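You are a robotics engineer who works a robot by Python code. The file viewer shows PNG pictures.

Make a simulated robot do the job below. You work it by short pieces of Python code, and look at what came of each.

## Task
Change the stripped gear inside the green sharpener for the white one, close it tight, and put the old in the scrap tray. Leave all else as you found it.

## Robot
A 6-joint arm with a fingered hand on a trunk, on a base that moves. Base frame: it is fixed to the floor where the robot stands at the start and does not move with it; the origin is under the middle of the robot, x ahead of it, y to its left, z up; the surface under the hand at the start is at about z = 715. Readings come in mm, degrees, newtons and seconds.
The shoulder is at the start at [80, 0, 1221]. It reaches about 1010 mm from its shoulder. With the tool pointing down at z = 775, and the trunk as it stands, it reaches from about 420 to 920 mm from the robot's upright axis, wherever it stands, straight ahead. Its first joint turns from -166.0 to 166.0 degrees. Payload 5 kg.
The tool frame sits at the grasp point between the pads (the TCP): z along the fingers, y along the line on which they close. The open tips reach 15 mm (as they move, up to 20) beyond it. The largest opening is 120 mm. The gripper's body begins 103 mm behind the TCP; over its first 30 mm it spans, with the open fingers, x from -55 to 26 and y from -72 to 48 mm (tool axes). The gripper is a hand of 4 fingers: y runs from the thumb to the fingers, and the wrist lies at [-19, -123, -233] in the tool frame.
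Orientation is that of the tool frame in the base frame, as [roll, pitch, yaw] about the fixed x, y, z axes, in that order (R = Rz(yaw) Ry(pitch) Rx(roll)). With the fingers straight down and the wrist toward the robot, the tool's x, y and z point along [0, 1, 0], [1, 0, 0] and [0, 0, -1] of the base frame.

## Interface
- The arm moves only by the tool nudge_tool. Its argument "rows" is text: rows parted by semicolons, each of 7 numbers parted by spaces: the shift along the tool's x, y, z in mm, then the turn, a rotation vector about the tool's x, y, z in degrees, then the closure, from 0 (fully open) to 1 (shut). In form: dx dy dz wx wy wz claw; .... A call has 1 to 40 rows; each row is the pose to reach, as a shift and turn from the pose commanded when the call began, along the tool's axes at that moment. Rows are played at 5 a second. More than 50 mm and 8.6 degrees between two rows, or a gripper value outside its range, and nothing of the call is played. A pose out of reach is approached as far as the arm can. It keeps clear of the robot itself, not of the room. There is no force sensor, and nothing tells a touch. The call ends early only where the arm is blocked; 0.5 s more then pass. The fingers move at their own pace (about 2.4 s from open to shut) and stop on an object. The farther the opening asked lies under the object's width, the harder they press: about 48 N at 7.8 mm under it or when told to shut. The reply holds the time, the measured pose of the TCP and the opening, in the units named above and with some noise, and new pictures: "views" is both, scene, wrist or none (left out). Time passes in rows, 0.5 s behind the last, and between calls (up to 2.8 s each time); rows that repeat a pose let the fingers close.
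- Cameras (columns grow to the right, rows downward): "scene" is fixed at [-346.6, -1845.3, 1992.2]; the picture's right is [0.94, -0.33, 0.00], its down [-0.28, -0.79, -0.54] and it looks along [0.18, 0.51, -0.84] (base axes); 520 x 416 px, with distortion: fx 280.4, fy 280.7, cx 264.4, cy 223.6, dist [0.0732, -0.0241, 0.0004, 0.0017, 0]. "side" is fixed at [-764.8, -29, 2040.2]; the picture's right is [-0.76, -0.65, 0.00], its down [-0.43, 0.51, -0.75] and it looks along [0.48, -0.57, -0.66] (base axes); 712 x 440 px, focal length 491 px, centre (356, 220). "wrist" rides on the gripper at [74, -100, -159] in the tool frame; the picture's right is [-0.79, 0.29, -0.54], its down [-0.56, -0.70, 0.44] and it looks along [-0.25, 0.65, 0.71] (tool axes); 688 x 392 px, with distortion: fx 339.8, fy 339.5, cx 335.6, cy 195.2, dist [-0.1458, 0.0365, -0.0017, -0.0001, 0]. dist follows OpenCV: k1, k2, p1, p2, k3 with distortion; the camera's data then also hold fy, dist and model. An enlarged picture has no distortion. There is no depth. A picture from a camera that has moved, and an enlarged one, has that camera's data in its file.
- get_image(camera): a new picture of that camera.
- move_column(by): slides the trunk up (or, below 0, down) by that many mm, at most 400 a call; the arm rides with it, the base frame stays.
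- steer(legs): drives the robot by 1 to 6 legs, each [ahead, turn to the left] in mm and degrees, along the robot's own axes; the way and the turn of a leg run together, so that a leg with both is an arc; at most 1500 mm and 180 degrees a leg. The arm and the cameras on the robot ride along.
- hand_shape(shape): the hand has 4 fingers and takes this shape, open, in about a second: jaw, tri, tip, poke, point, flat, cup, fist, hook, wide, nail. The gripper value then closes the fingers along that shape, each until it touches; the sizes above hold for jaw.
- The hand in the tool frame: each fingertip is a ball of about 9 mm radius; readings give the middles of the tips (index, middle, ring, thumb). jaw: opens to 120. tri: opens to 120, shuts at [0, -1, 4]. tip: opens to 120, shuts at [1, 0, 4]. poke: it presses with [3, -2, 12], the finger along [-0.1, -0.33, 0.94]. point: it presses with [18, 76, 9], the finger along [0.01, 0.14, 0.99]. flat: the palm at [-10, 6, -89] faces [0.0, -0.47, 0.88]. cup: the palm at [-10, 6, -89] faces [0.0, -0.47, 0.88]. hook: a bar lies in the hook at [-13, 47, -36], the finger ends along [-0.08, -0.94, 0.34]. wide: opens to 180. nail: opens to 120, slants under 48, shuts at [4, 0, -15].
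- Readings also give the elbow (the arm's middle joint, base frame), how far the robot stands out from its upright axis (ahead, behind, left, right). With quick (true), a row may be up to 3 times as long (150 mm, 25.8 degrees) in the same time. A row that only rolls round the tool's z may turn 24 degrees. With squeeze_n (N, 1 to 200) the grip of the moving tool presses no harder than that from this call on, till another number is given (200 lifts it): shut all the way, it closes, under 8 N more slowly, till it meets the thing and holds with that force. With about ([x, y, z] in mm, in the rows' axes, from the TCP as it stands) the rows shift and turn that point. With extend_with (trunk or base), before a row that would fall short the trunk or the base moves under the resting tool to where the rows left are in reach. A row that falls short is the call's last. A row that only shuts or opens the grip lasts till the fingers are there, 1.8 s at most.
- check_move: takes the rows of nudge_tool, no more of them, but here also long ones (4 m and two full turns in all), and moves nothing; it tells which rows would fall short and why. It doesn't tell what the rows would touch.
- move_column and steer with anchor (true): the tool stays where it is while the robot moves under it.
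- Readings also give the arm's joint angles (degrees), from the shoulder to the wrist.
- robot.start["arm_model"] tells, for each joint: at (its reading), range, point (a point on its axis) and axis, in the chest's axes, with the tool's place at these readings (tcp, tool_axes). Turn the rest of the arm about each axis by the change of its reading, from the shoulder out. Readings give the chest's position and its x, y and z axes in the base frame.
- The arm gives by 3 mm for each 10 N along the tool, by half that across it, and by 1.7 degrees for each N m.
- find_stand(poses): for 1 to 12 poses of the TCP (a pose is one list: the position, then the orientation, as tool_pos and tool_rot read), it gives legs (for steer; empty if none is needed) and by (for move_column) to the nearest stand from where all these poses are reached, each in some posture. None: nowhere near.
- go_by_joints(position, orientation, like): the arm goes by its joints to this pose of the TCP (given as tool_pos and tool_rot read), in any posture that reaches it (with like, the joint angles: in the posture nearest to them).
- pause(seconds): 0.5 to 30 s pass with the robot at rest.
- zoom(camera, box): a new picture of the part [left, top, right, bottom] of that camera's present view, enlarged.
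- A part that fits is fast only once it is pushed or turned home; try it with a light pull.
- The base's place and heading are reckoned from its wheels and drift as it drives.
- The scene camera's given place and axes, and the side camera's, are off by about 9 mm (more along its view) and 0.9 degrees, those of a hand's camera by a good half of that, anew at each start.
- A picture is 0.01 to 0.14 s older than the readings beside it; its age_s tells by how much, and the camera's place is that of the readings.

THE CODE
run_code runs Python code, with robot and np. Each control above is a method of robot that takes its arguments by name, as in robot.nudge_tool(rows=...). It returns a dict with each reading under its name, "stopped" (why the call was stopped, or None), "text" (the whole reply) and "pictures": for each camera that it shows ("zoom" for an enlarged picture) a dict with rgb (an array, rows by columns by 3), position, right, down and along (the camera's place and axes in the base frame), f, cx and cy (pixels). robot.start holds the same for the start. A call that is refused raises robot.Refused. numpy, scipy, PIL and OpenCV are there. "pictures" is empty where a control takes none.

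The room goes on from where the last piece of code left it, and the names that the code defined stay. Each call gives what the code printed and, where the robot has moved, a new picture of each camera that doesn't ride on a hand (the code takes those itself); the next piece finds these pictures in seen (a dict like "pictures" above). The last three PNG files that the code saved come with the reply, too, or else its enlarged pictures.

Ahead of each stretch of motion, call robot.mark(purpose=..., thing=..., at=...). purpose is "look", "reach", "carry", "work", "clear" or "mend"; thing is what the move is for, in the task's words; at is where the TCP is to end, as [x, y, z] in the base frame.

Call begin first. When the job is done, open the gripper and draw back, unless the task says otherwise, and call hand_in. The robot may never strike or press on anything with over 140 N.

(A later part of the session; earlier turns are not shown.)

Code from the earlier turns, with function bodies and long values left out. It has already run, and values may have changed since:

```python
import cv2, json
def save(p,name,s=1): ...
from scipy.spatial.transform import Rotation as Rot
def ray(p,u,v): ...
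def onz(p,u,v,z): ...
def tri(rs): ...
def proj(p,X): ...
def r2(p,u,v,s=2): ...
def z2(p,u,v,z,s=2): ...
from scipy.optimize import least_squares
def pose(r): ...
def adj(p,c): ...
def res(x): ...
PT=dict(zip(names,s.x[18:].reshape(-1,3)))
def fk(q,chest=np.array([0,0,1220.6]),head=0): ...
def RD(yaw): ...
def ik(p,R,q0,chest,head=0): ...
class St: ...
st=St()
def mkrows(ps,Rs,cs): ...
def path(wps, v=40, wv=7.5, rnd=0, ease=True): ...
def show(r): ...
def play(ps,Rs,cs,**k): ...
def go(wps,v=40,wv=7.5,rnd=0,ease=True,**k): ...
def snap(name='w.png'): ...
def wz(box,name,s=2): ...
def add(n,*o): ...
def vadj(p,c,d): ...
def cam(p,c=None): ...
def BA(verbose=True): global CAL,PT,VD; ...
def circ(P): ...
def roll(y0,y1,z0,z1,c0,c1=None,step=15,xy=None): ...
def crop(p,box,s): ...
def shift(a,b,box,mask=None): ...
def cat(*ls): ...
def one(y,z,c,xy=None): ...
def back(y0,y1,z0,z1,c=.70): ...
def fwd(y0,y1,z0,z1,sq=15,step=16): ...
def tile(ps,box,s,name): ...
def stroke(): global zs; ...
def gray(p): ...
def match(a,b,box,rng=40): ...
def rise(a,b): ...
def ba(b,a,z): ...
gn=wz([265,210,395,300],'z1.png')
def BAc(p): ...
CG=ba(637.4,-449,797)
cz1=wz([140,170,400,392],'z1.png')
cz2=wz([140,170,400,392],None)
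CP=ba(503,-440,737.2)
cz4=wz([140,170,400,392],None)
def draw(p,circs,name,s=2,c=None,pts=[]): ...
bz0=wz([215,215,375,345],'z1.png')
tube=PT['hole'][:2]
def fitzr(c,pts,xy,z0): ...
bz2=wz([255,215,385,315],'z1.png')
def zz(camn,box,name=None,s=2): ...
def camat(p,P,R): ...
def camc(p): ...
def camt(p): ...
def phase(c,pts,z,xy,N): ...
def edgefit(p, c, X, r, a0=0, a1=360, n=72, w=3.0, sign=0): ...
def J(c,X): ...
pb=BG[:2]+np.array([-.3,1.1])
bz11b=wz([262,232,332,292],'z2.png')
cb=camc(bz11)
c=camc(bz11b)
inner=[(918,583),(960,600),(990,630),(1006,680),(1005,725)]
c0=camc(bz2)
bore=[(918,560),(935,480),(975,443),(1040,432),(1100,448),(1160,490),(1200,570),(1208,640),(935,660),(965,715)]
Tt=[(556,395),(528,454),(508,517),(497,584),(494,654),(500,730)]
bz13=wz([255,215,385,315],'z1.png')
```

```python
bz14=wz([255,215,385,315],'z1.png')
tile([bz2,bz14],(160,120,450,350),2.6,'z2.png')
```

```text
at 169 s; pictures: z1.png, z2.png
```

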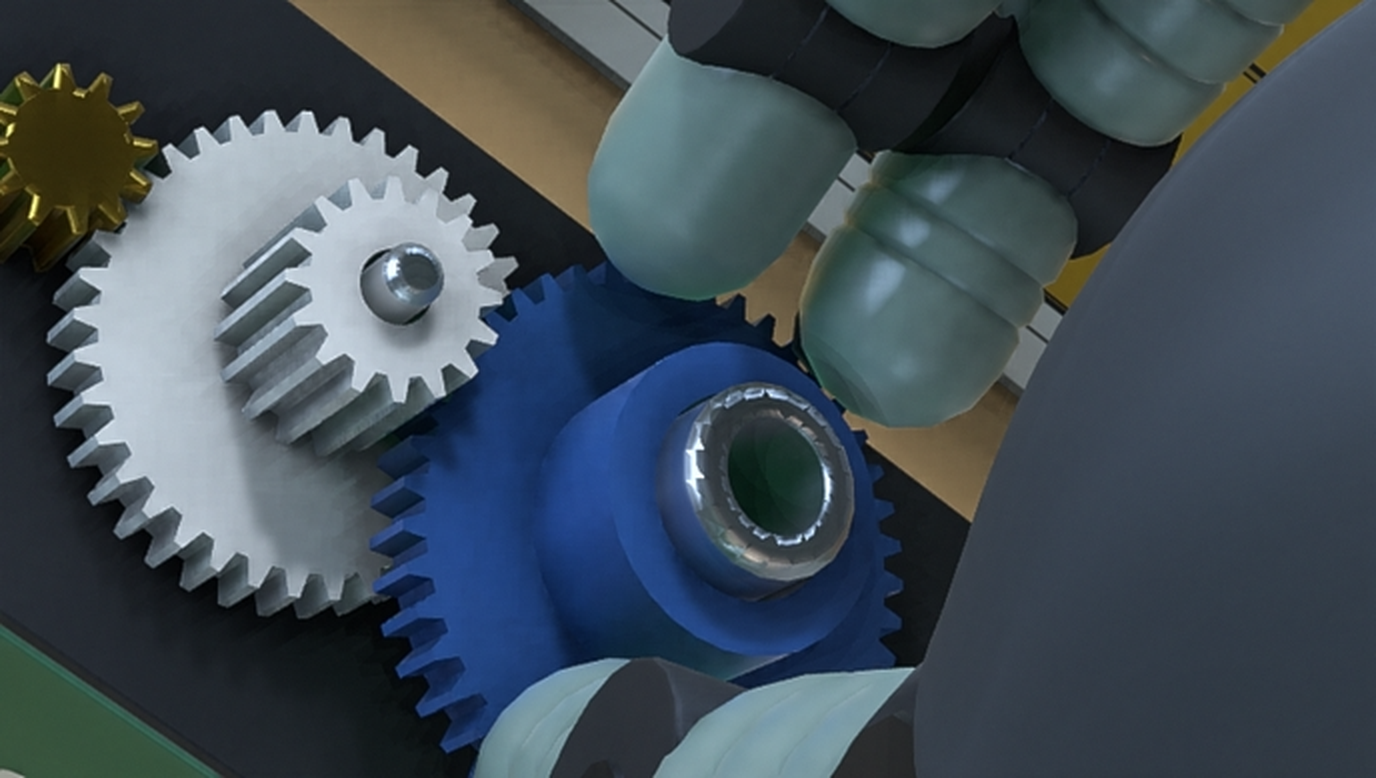

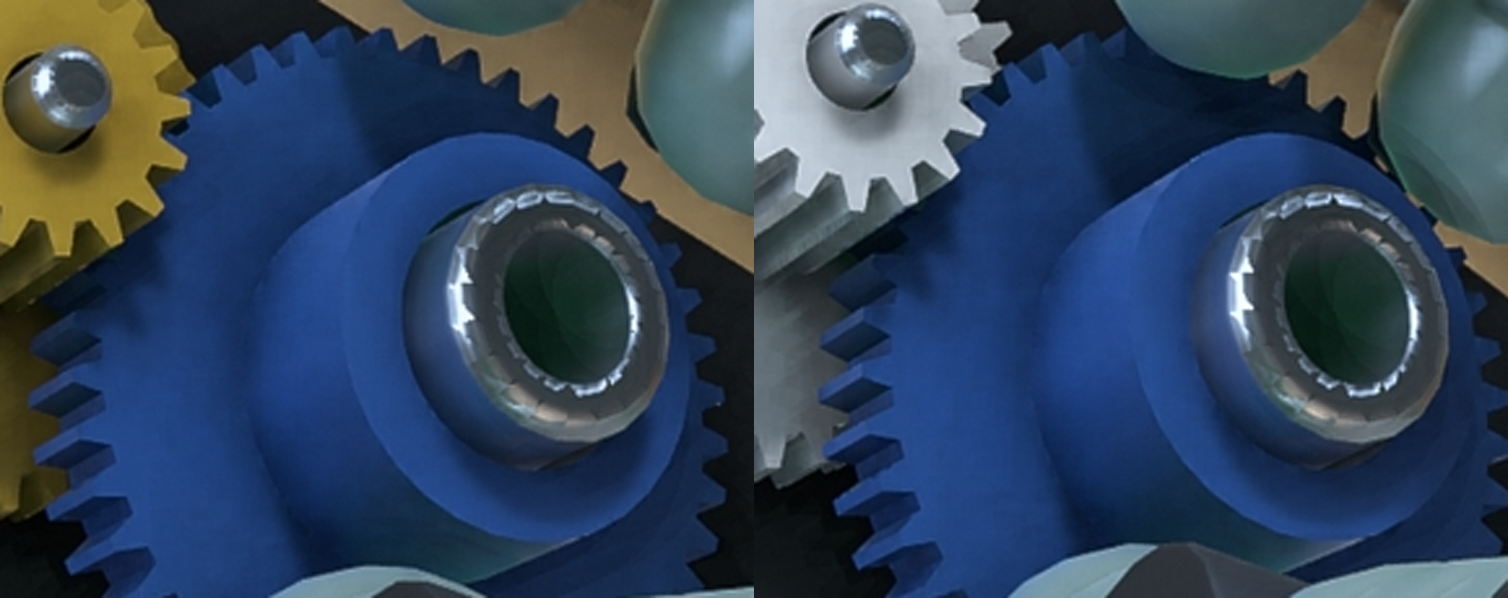

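```python
CP2=CP+[0,0,-1.6]
robot.mark(purpose='reach',thing='cover',at=CP2.tolist())
r=go([([*pb,842],None,.70),([600,-367,840],97.4,.45),([*CP2[:2],800],97.4,.36),([*CP2[:2],760],None,.36),(CP2,None,.36)],v=[13,30,28,22,8],rnd=1)
vc5=snap(None); cz5=wz([140,170,400,392],'z1.png'); print(match(cz2,cz5,(195,20,330,200)),match(cz4,cz5,(195,20,330,200)))
sg2=zz('side',[80,232,140,282],'z3.png'); gz2=wz([355,55,480,130],'z2.png')
```

```text
t 172.2 pos [560.1, -366.1, 735.9] rot [179.9, -0.1, 97.5] open 75.1 stop None | cmd [ 559.3 -365.7  735.6] 0.36
   tips [[10.9, 46.9, 4.6], [-11.6, 47.2, 5.0], [-32.6, -8.3, -65.4], [0.2, -47.4, 3.7]] q [48.1, 25.7, 0.0, 87.6, 29.8, -90.2, -49.4] chest [-0.3, -0.9, 1220.2]
view 59
(array([ 23, -20]), 0.6408542990684509) (array([-0.1, -2.1]), 0.9987662434577942)
at 172 s; pictures: scene, side, z1.png, z3.png, z2.png
```

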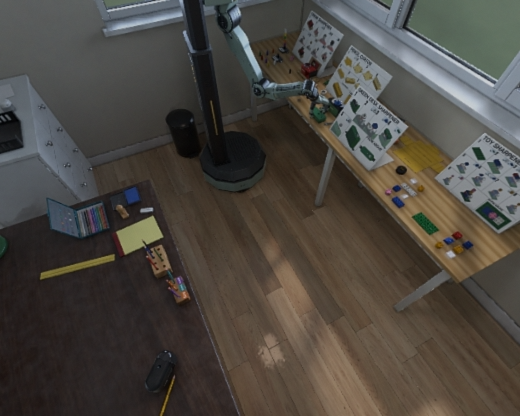

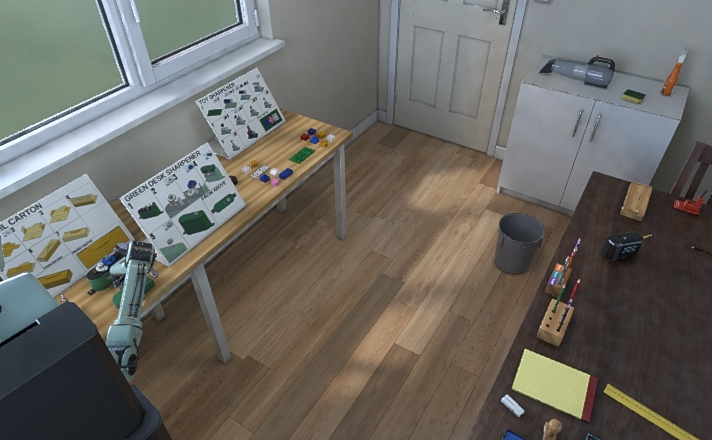

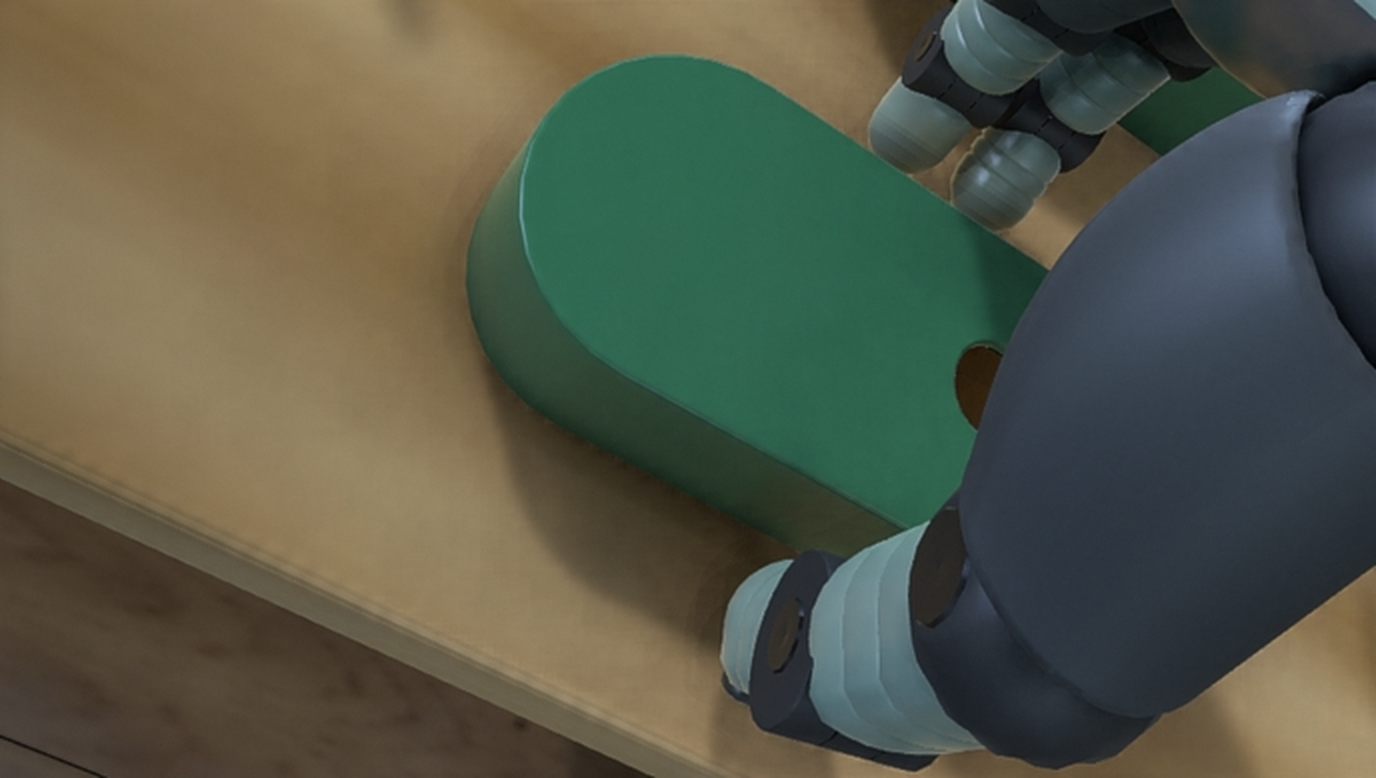

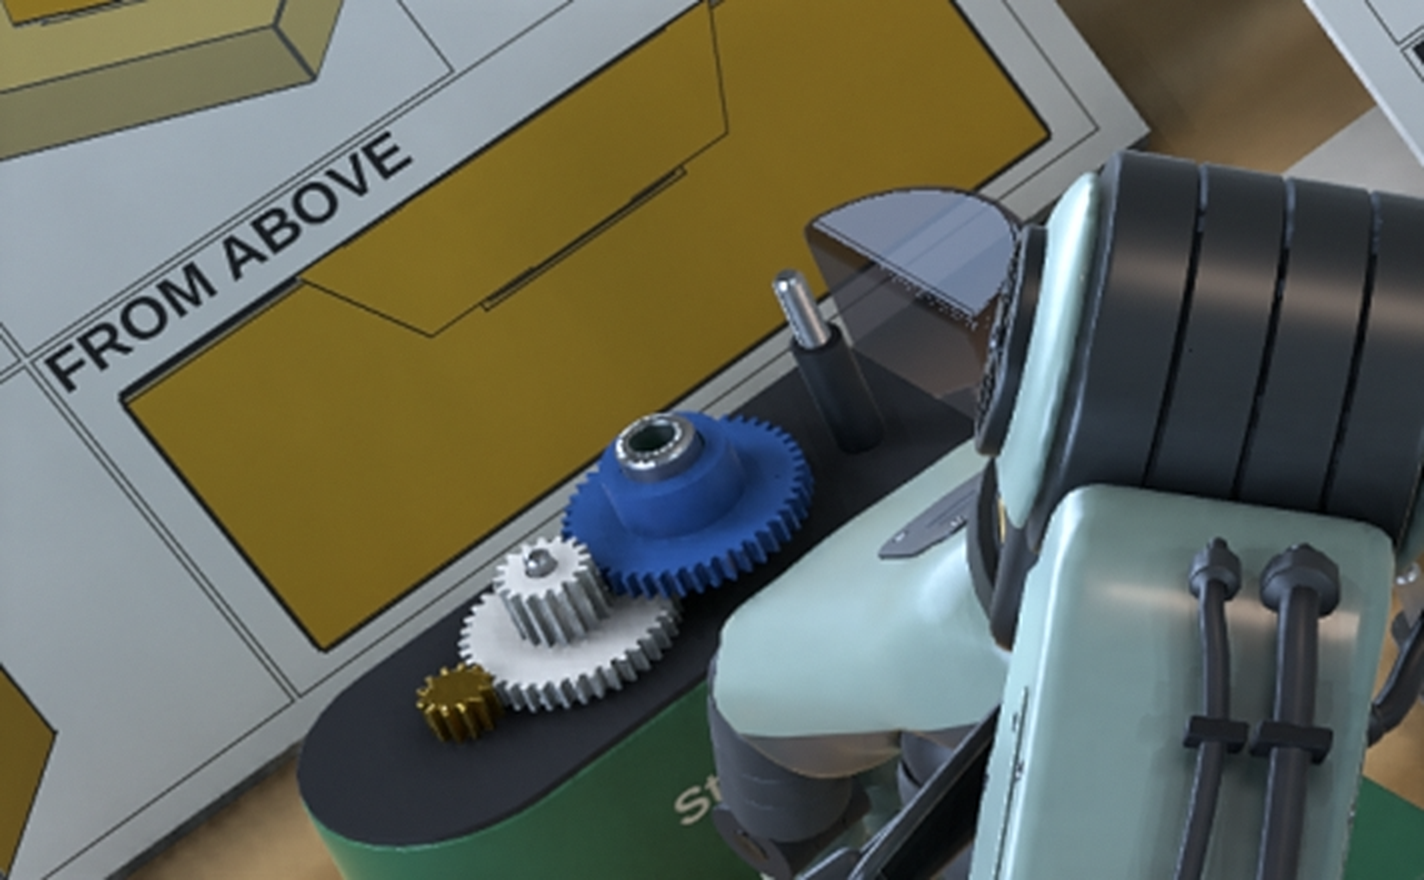

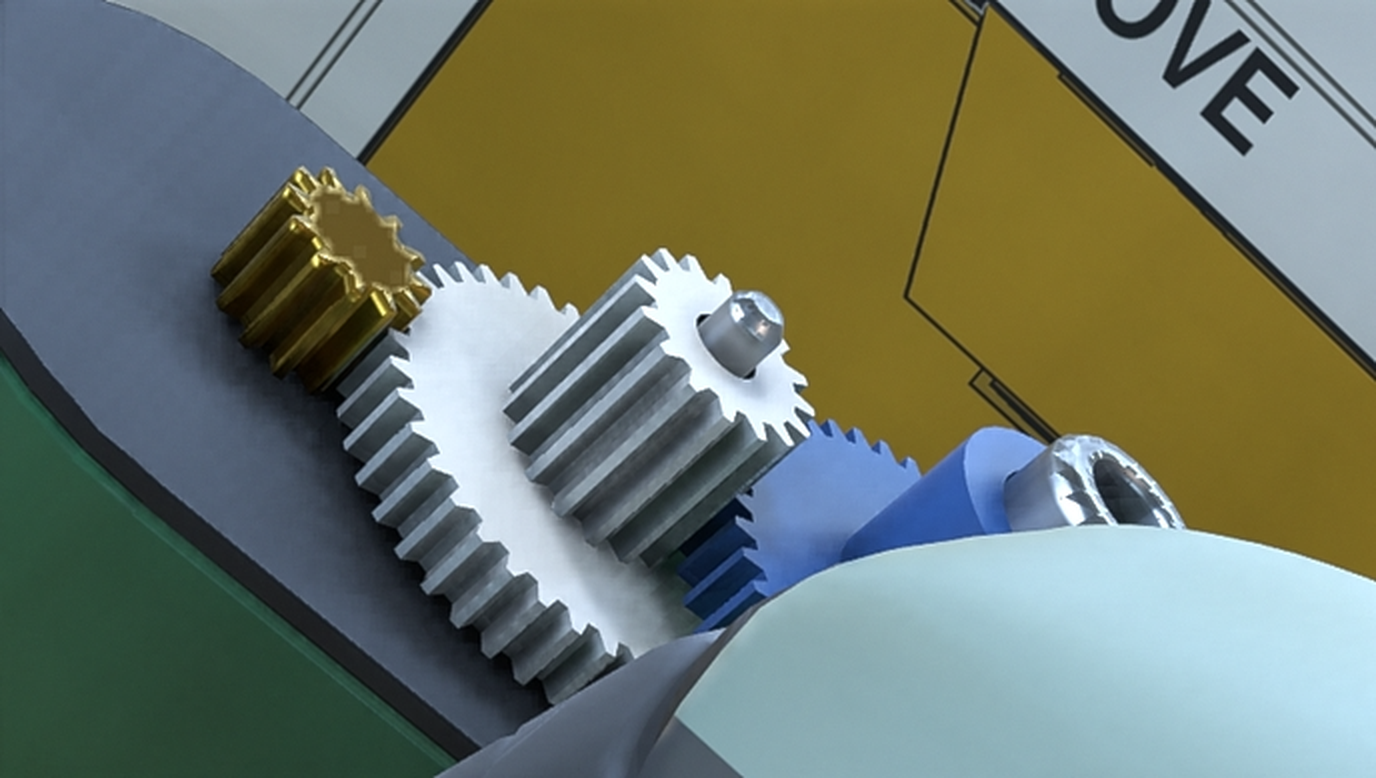

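```python
r=play([st.p],[st.R],[1.],squeeze_n=18)
robot.mark(purpose='carry',thing='cover, onto the sharpener',at=CG.tolist())
r=go([([*CP2[:2],800],None,None),(ba(525,-442,858),None,None),(ba(630,-449,862),None,None),([*CG[:2],856],None,None)],v=[22,30,30,4],rnd=1)
vc6=snap(); cz6=wz([140,170,400,392],None); ct6=wz([320,255,390,315],None); sc6=zz('scene',[300,70,370,126],'z2.png')
tile([cz2,cz6],(130,0,560,392),1.7,'z1.png')
```

```text
t 173.9 pos [560.1, -366.1, 735.8] rot [179.9, -0.1, 97.5] open 51.8 stop None | cmd [ 559.3 -365.7  735.6] 1.0
   tips [[10.3, 34.2, 3.4], [-11.5, 33.8, 4.3], [-33.5, -8.2, -71.0], [0.5, -36.6, 3.4]] q [48.1, 25.7, 0.0, 87.6, 29.8, -90.2, -49.4] chest [-0.2, -0.9, 1220.2]
t 177.0 pos [692.8, -356.5, 856.0] rot [179.9, -0.1, 97.5] open 51.8 stop None | cmd [ 693.7 -355.9  856. ] 1.0
   tips [[10.3, 34.2, 3.4], [-11.0, 33.9, 5.0], [-32.6, -6.4, -78.1], [0.5, -36.6, 3.4]] q [38.4, 44.7, 0.0, 74.1, 25.6, -91.0, -39.0] chest [-0.2, -0.9, 1220.2]
view 60
at 177 s; pictures: scene, side, w.png, z2.png, z1.png
```

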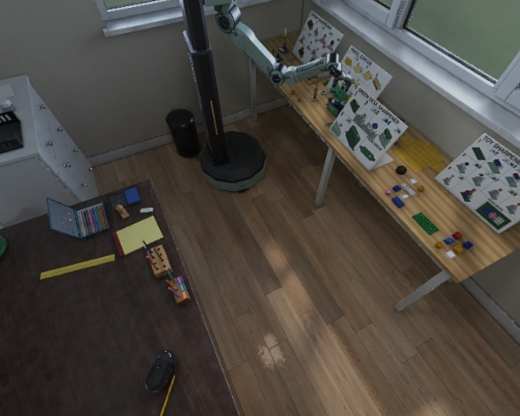

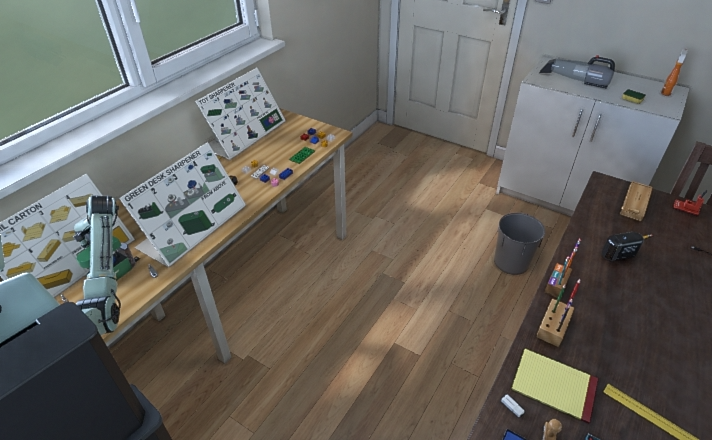

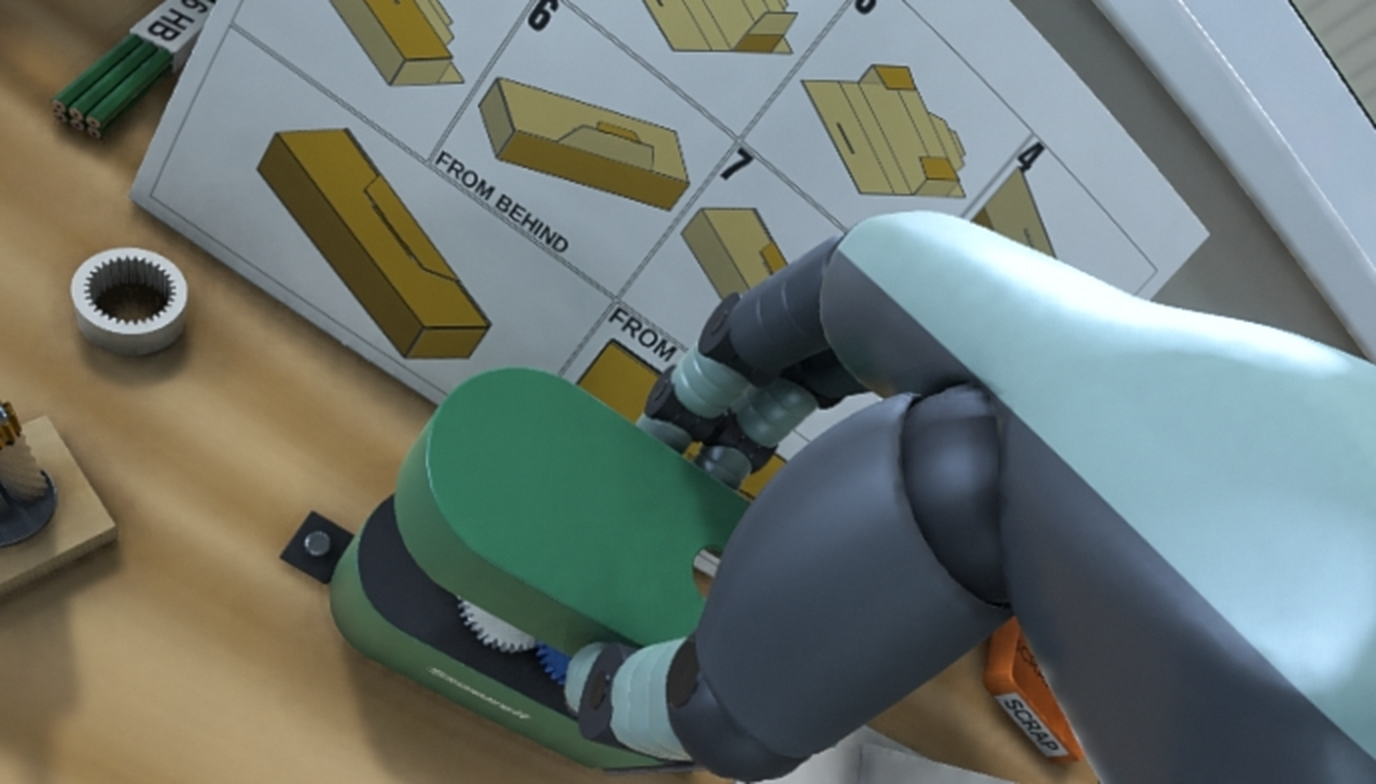

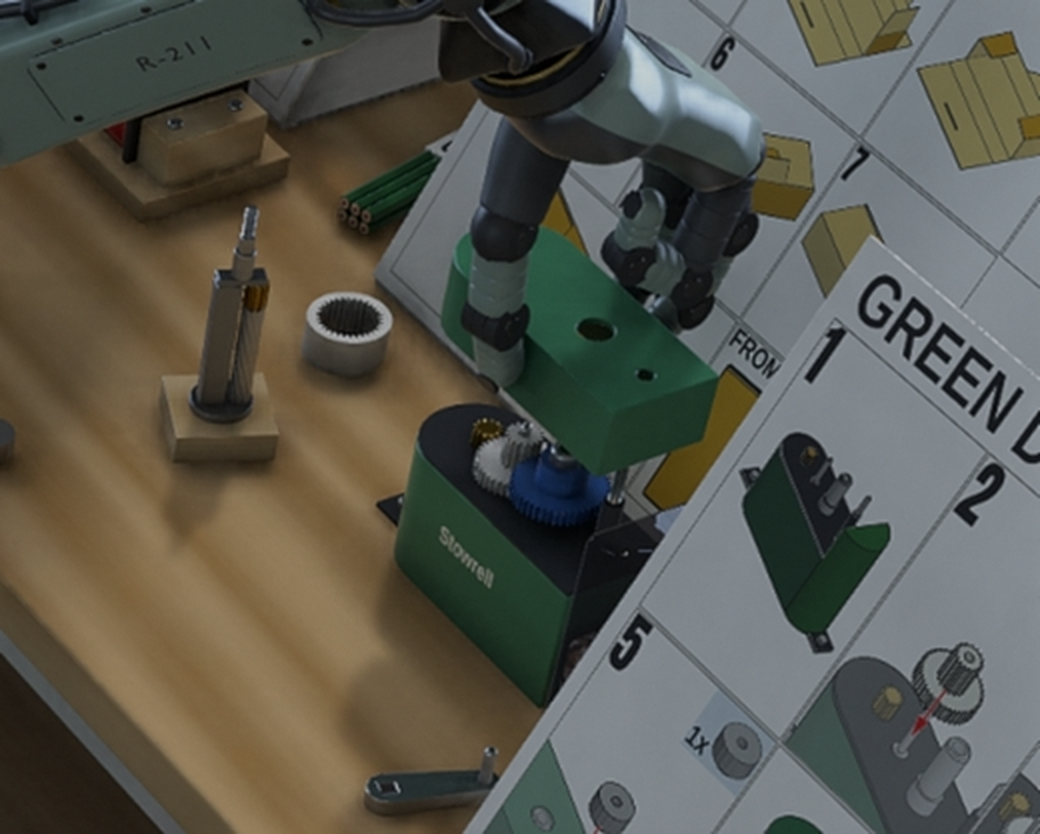

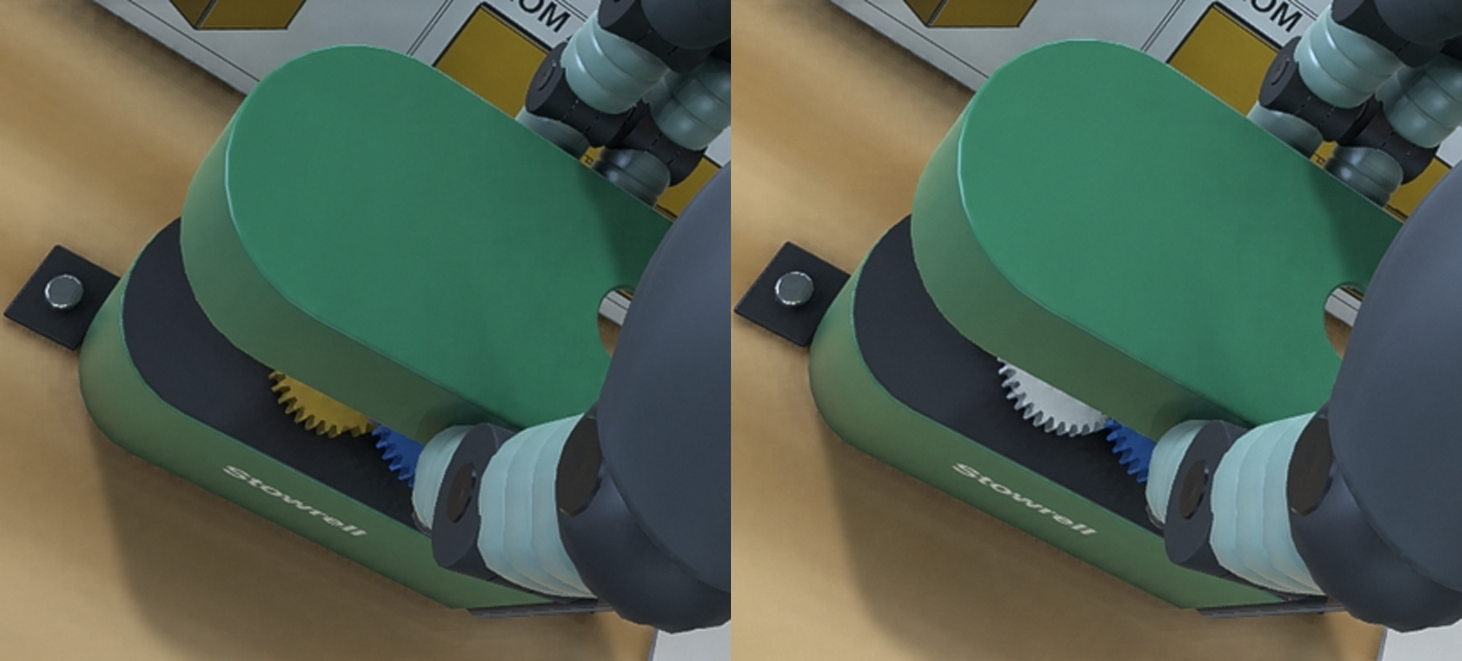

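```python
sc6b=zz('scene',[322,84,358,113],'z2.png')
# cover model: origin in the tube hole on the top face, x toward the round end, y toward the robot (z up)
def covpts(x,L):
    R=Rot.from_euler('xyz',[x[3],x[4],97.6+x[5]],degrees=True).as_matrix();return np.array(L)@R.T+x[:3]
def outline(Rr=29.,Lr=59.,hr=8.):
    o=[(Lr+Rr*np.cos(a),Rr*np.sin(a),0) for a in np.radians(np.arange(-85,90,8))]+[(u,Rr,0) for u in range(5,55,6)]+[(u,-Rr,0) for u in range(0,55,6)]
    o+=[(hr*np.cos(a),hr*np.sin(a),0) for a in np.radians(np.arange(-30,80,15))];return np.array(o)
def ovl(p,c,X,name):
    draw(p,[],name,c=c,pts=list(X))
x0=np.r_[tube,868,0,0,0]
ovl(cz6,camc(cz6),covpts(x0,outline()),'z1.png')
x1=np.r_[tube,809,0,0,0]
ovl(cz1,camc(cz1),covpts(x1,outline()),'z3.png')
```

```text
at 177 s; pictures: z2.png, z1.png, z3.png
```

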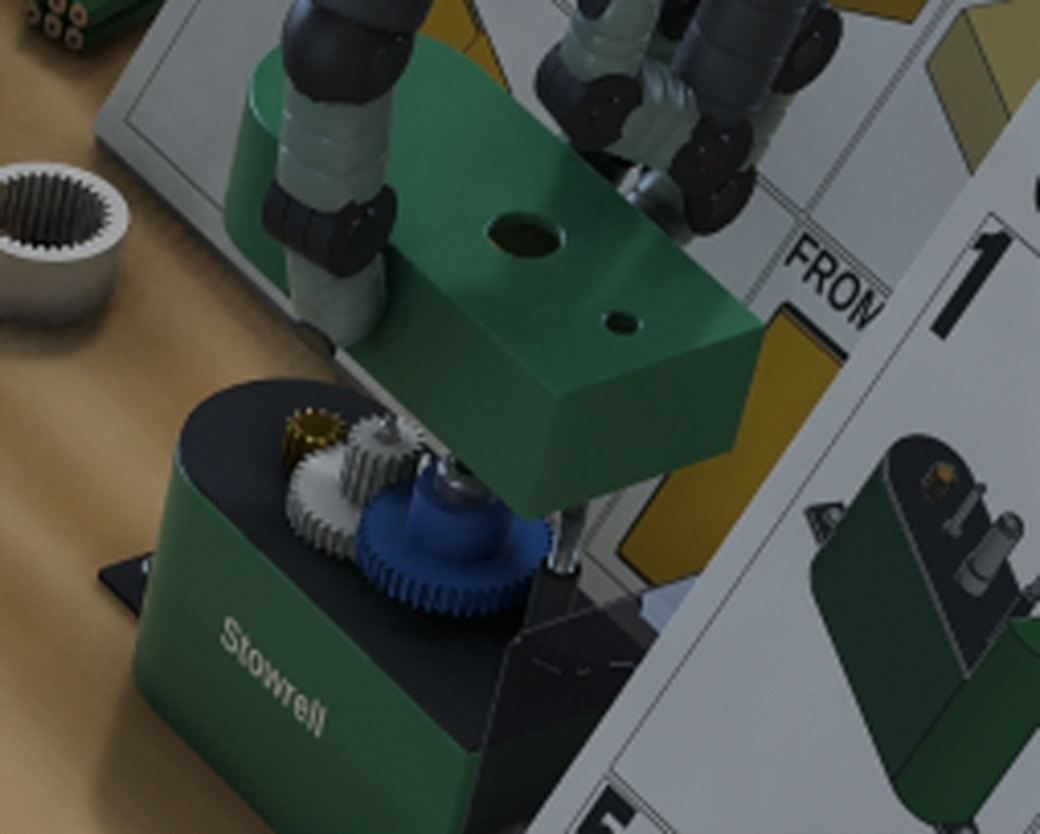

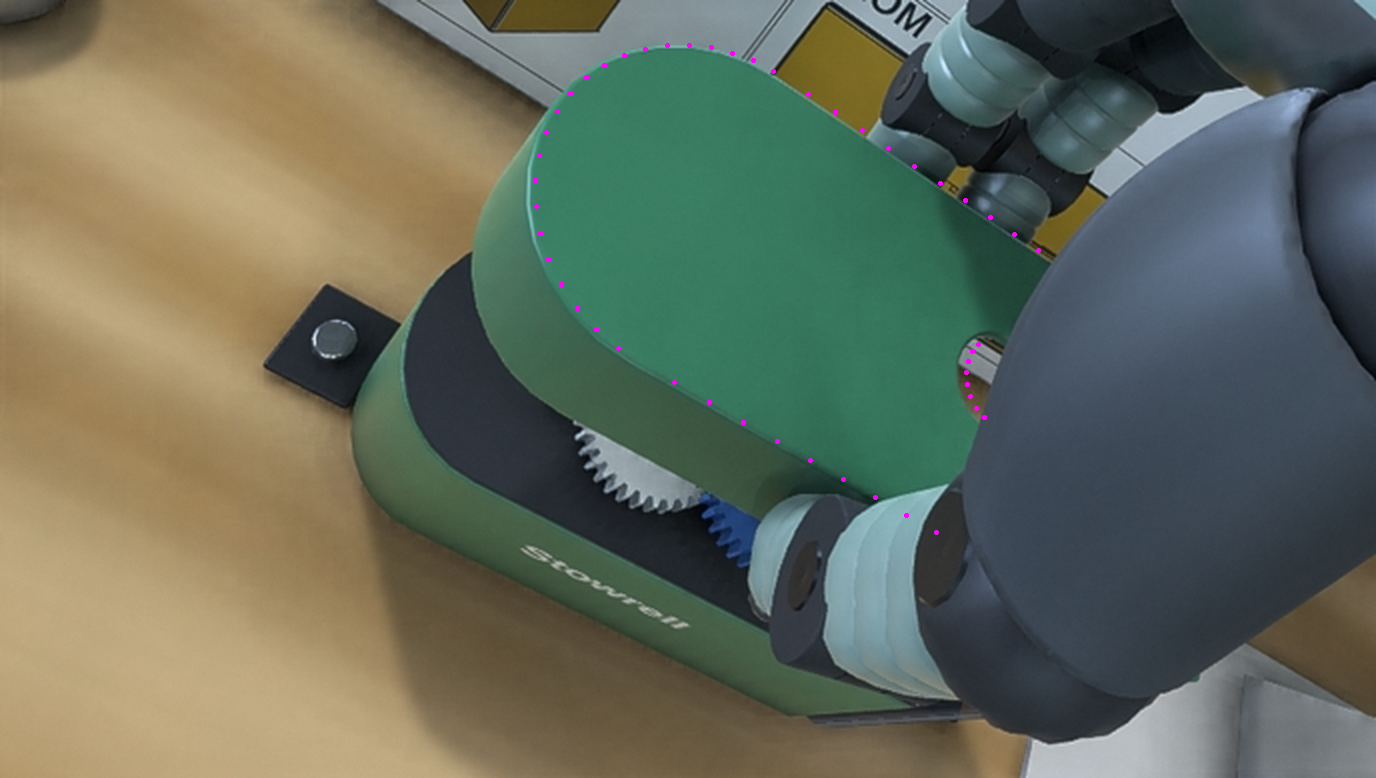

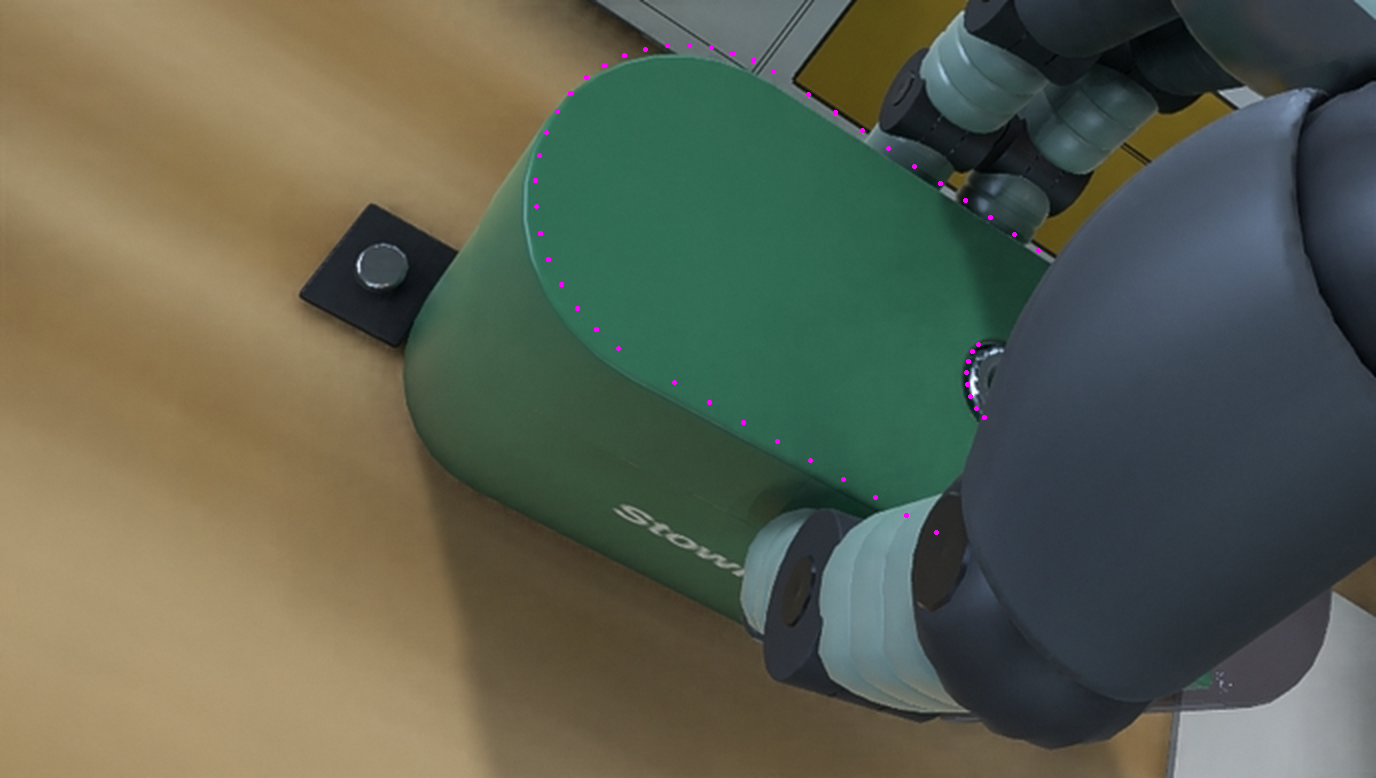

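```python
def nearest_edges(p,c,X,w=6):
    G=cv2.GaussianBlur(p['rgb'].astype(np.float32),(0,0),.7);U=proj(c,X);out=[]
    return U
cw=camc(cz6);cS=cam(sc6b)
top=[(683,46),(640,50),(600,66),(565,98),(541,140),(529,190),(533,240),(553,295),(585,330),(660,381),(760,436),(850,485),(740,59),(800,94),(900,157),(1000,228)]
hole=[(958,372),(965,345),(985,333),(964,400),(976,419)]
def fitcov(cw,top,hole,cS,sp,z0):
    def f(x):
        R=Rot.from_euler('xyz',[x[3],x[4],97.6+x[5]],degrees=True).as_matrix();n=R[:,2];r=[]
        def loc(u,v):
            o,d=r2(cw,u,v);return R.T@(o+d*((x[:3]-o)@n)/(d@n)-x[:3])
        for u,v in top:
            q=loc(u,v);r.append((np.hypot(max(q[0]-x[7],0),q[1])-x[6])/.3)
        for u,v in hole:
            q=loc(u,v);r.append((np.hypot(*q[:2])-8.5)/.25)
        for L,uv in sp: r+=list((proj(cS,covpts(x,[L])[0])[0]*2+.5-uv)/1.5)
        r+=[(x[6]-29.3)/.4,(x[7]-59.3)/.7,x[3]/1.5,x[4]/3]
        return np.array(r)
    s=least_squares(f,np.r_[tube,z0,0,0,0,29,59]);return s
sp=[((0,0,0),(526,234)),((-37.1,0,0),(621,322)),((-51.7,29,0),(557,397)),((-51.7,-29,0),(764,326)),((-51.7,29,-32),(529,520)),((-51.7,-29,-32),(733,449))]
s=fitcov(cw,top,hole,cS,sp,868);x=s.x;print(np.round(x,2).tolist(),s.cost);print(np.round(s.fun,1))
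print('tube hole',covpts(x,[(0,0,-2)]),'stud hole',covpts(x,[(-37.1,0,-2)]),'targets',tube,PT['stud'])
print('static check',proj(cS,[PT['hole'],[*PT['stud'][:2],806]])*2+.5, z2(cw,334,339,721.2),PT['screwL'], z2(camc(cz1),381,265,721.2))
```

```text
[695.29, -371.4, 866.91, -0.32, -0.24, 1.24, 29.07, 58.75] 27.078408852426783
[ 0.9  0.7  0.3 -1.1 -1.4 -0.4  0.3  1.7 -0.2 -0.5 -0.3 -0.2  0.4 -0.2  1.5 -2.   0.1  0.1 -0.6  1.   2.  -0.8  1.6  0.9  1.4 -0.6 -0.1  1.1 -2.9 -3.   2.5
 -1.2 -0.3 -0.6 -0.8 -0.2 -0.1]
tube hole [[ 695.3 -371.4  864.9]] stud hole [[ 701.  -408.   864.8]] targets [ 694.7 -372.2] [ 699.9 -409.   823.7]
static check [[469.4 464.9]
 [558.6 566.4]] [ 681.4 -273.5  721.2] [ 680.5 -273.6  722. ] [ 680.4 -274.5  721.2]
at 177 s; pictures: none, as the robot has not moved
```

```python
pc_=CG[:2]+np.array([-.3,-.5])
r=go([([*pc_,835],96.9,None),([*pc_,818],None,None),([*pc_,808],None,None)],v=[8,6,3]); vc7=snap(None); cz7=wz([140,170,400,392],'z1.png'); sc7=zz('scene',[322,84,358,113],'z2.png')
```

```text
t 179.4 pos [693.2, -356.7, 807.1] rot [-179.9, 0.0, 97.0] open 51.8 stop None | cmd [ 693.4 -356.4  808. ] 1.0
   tips [[10.3, 34.2, 3.4], [-11.0, 33.9, 5.0], [-32.6, -6.4, -78.1], [0.5, -36.6, 3.4]] q [38.3, 42.1, 0.0, 70.9, 25.4, -85.5, -41.1] chest [-0.1, -0.9, 1220.2]
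view 61
at 179 s; pictures: scene, side, z1.png, z2.png
```

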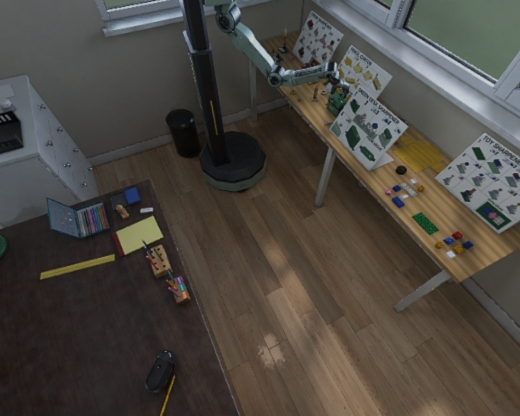

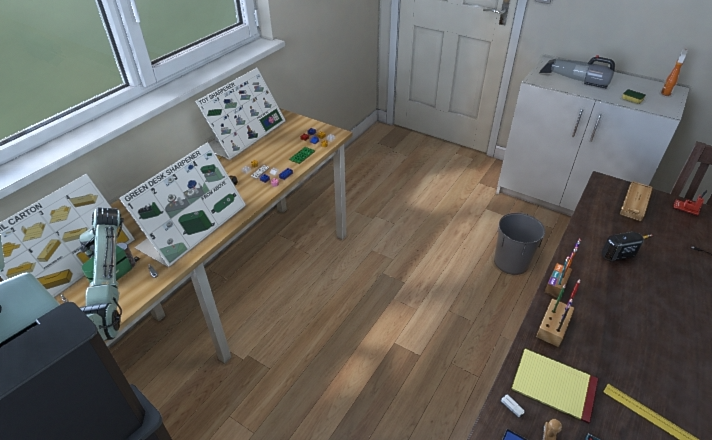

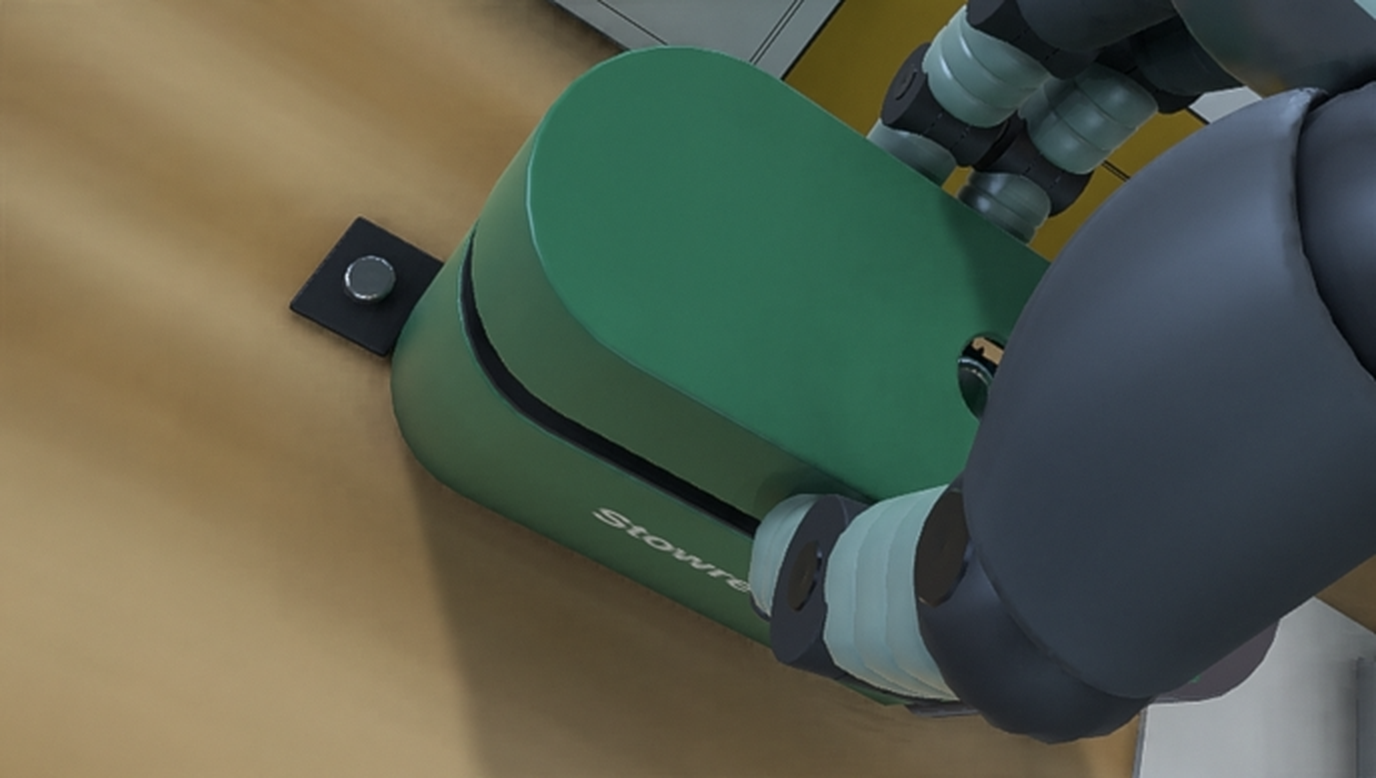

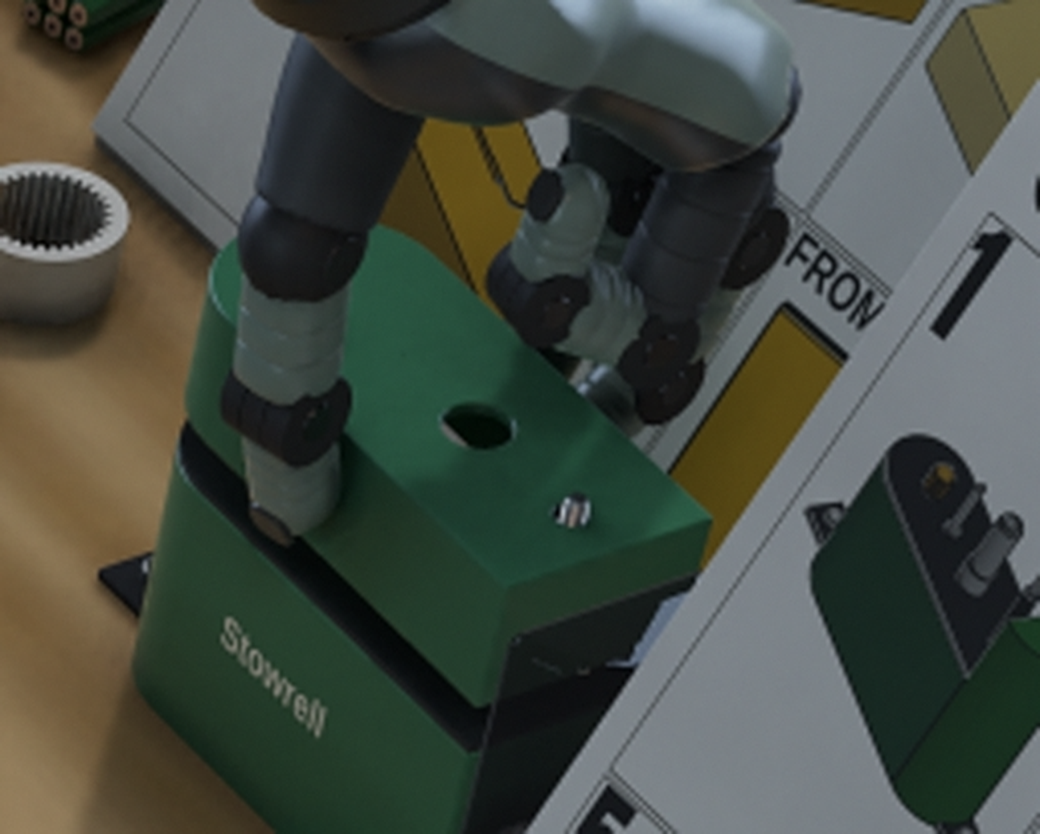

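```python
r=go([([*pc_,796.8],None,None)],v=2.8); ct8=wz([320,255,390,315],None)
robot.mark(purpose='clear',thing='cover',at=[*pc_,796.8])
r=play([st.p],[st.R],[.38]); vc8=snap(None); cz8=wz([140,170,400,392],'z1.png'); sc8=zz('scene',[322,84,358,113],'z2.png')
```

```text
t 180.9 pos [693.2, -356.4, 796.8] rot [-180.0, 0.0, 97.0] open 51.8 stop None | cmd [ 693.4 -356.4  796.8] 1.0
   tips [[10.3, 34.2, 3.4], [-11.0, 33.6, 3.6], [-32.6, -6.4, -78.1], [0.5, -36.6, 3.4]] q [38.4, 41.6, 0.0, 69.9, 25.5, -84.3, -41.8] chest [-0.4, -0.8, 1220.2]
t 182.5 pos [692.4, -357.5, 796.6] rot [-180.0, 0.0, 97.0] open 72.6 stop None | cmd [ 693.4 -356.4  796.8] 0.38
   tips [[11.1, 45.7, 4.7], [-11.8, 46.2, 5.2], [-33.3, -8.3, -65.6], [0.1, -47.6, 3.3]] q [38.4, 41.6, 0.0, 69.8, 25.5, -84.2, -41.8] chest [-0.2, -0.9, 1220.2]
view 62
at 183 s; pictures: scene, side, z1.png, z2.png
```

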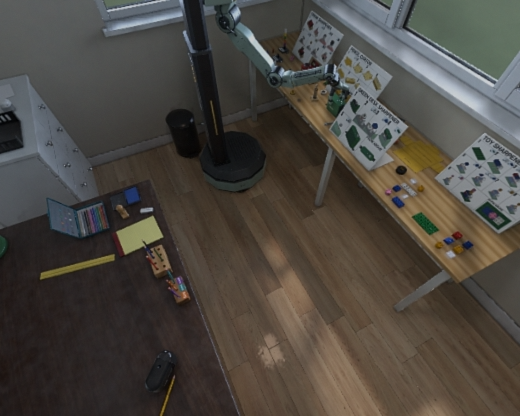

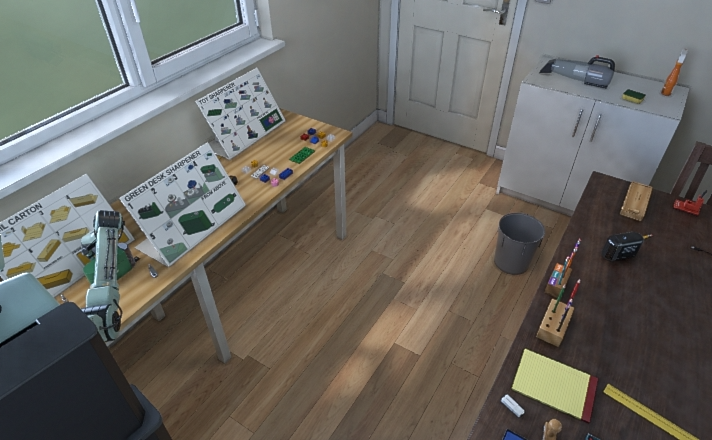

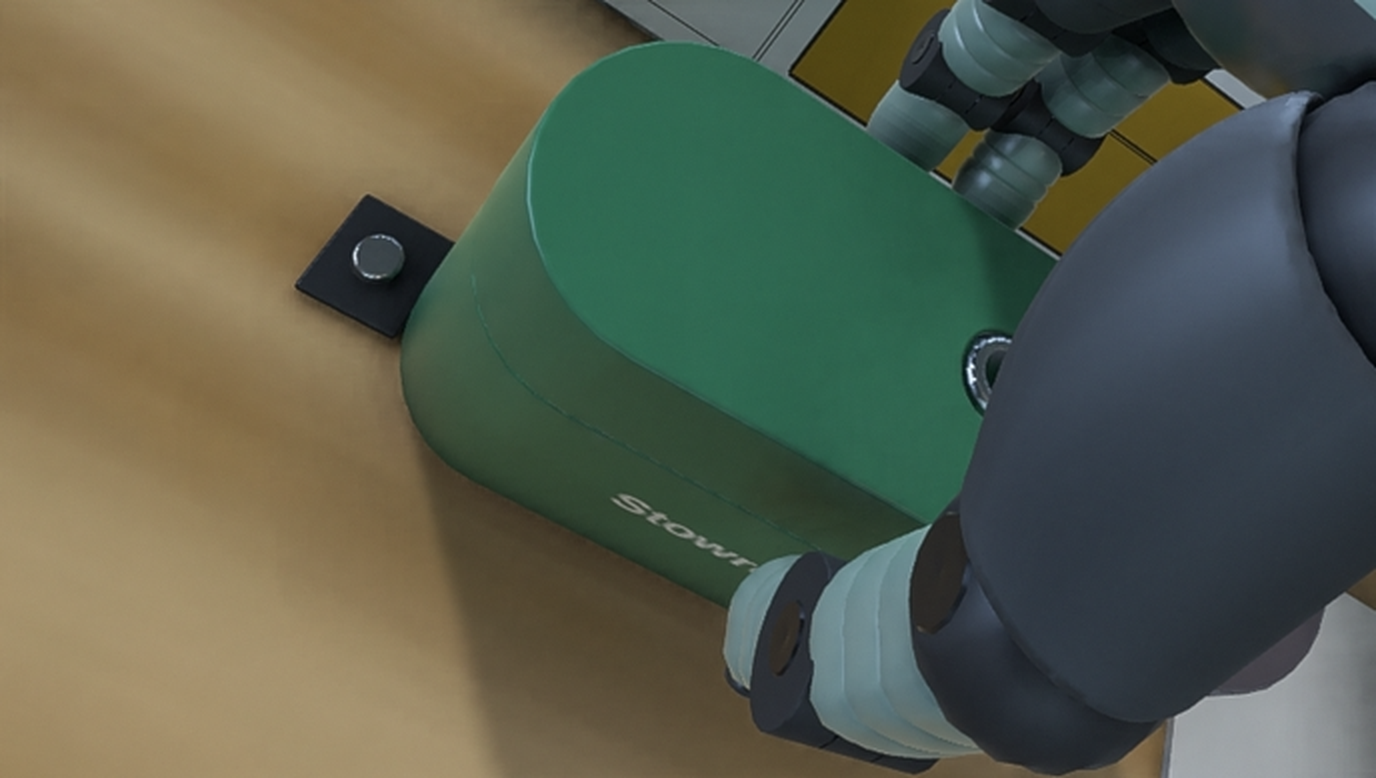

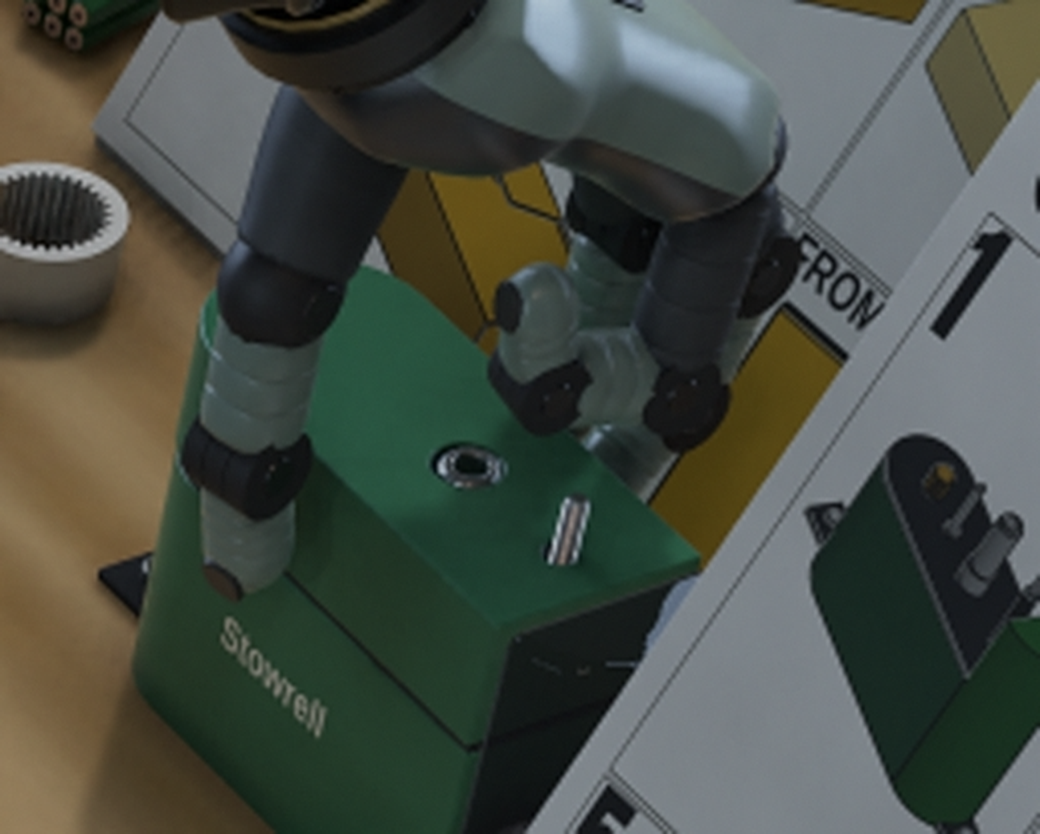

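```python
c=camc(gn); print(z2(c,656,596,728.5))
NG=np.array([505.8,-167.3,730.4])
robot.mark(purpose='reach',thing='thumb nut',at=NG.tolist())
r=go([([*pc_,838],None,.38),([600,-335,845],97,.55),([508,-230,805],95,.68),([*NG[:2],765],95,.68),([*NG[:2],742],95,.68),(NG,95,.68)],v=[15,32,35,30,18,4.5],rnd=1)
vn1=snap(None); nz1=wz([265,210,395,300],'z1.png'); scl=zz('side',[75,235,145,295],'z3.png')
```

```text
[ 506.5 -167.2  728.5]
t 186.6 pos [503.6, -168.8, 730.8] rot [179.9, 0.1, 94.9] open 37.4 stop None | cmd [ 505.8 -167.3  730.4] 0.68
   tips [[11.0, 28.3, 4.4], [-9.9, 27.8, 4.5], [-33.3, -8.3, -65.6], [0.1, -30.2, 4.5]] q [32.9, 2.2, 0.0, 119.9, 21.6, -91.2, -31.3] chest [-0.5, -0.7, 1220.2]
view 63
at 187 s; pictures: scene, side, z1.png, z3.png
```

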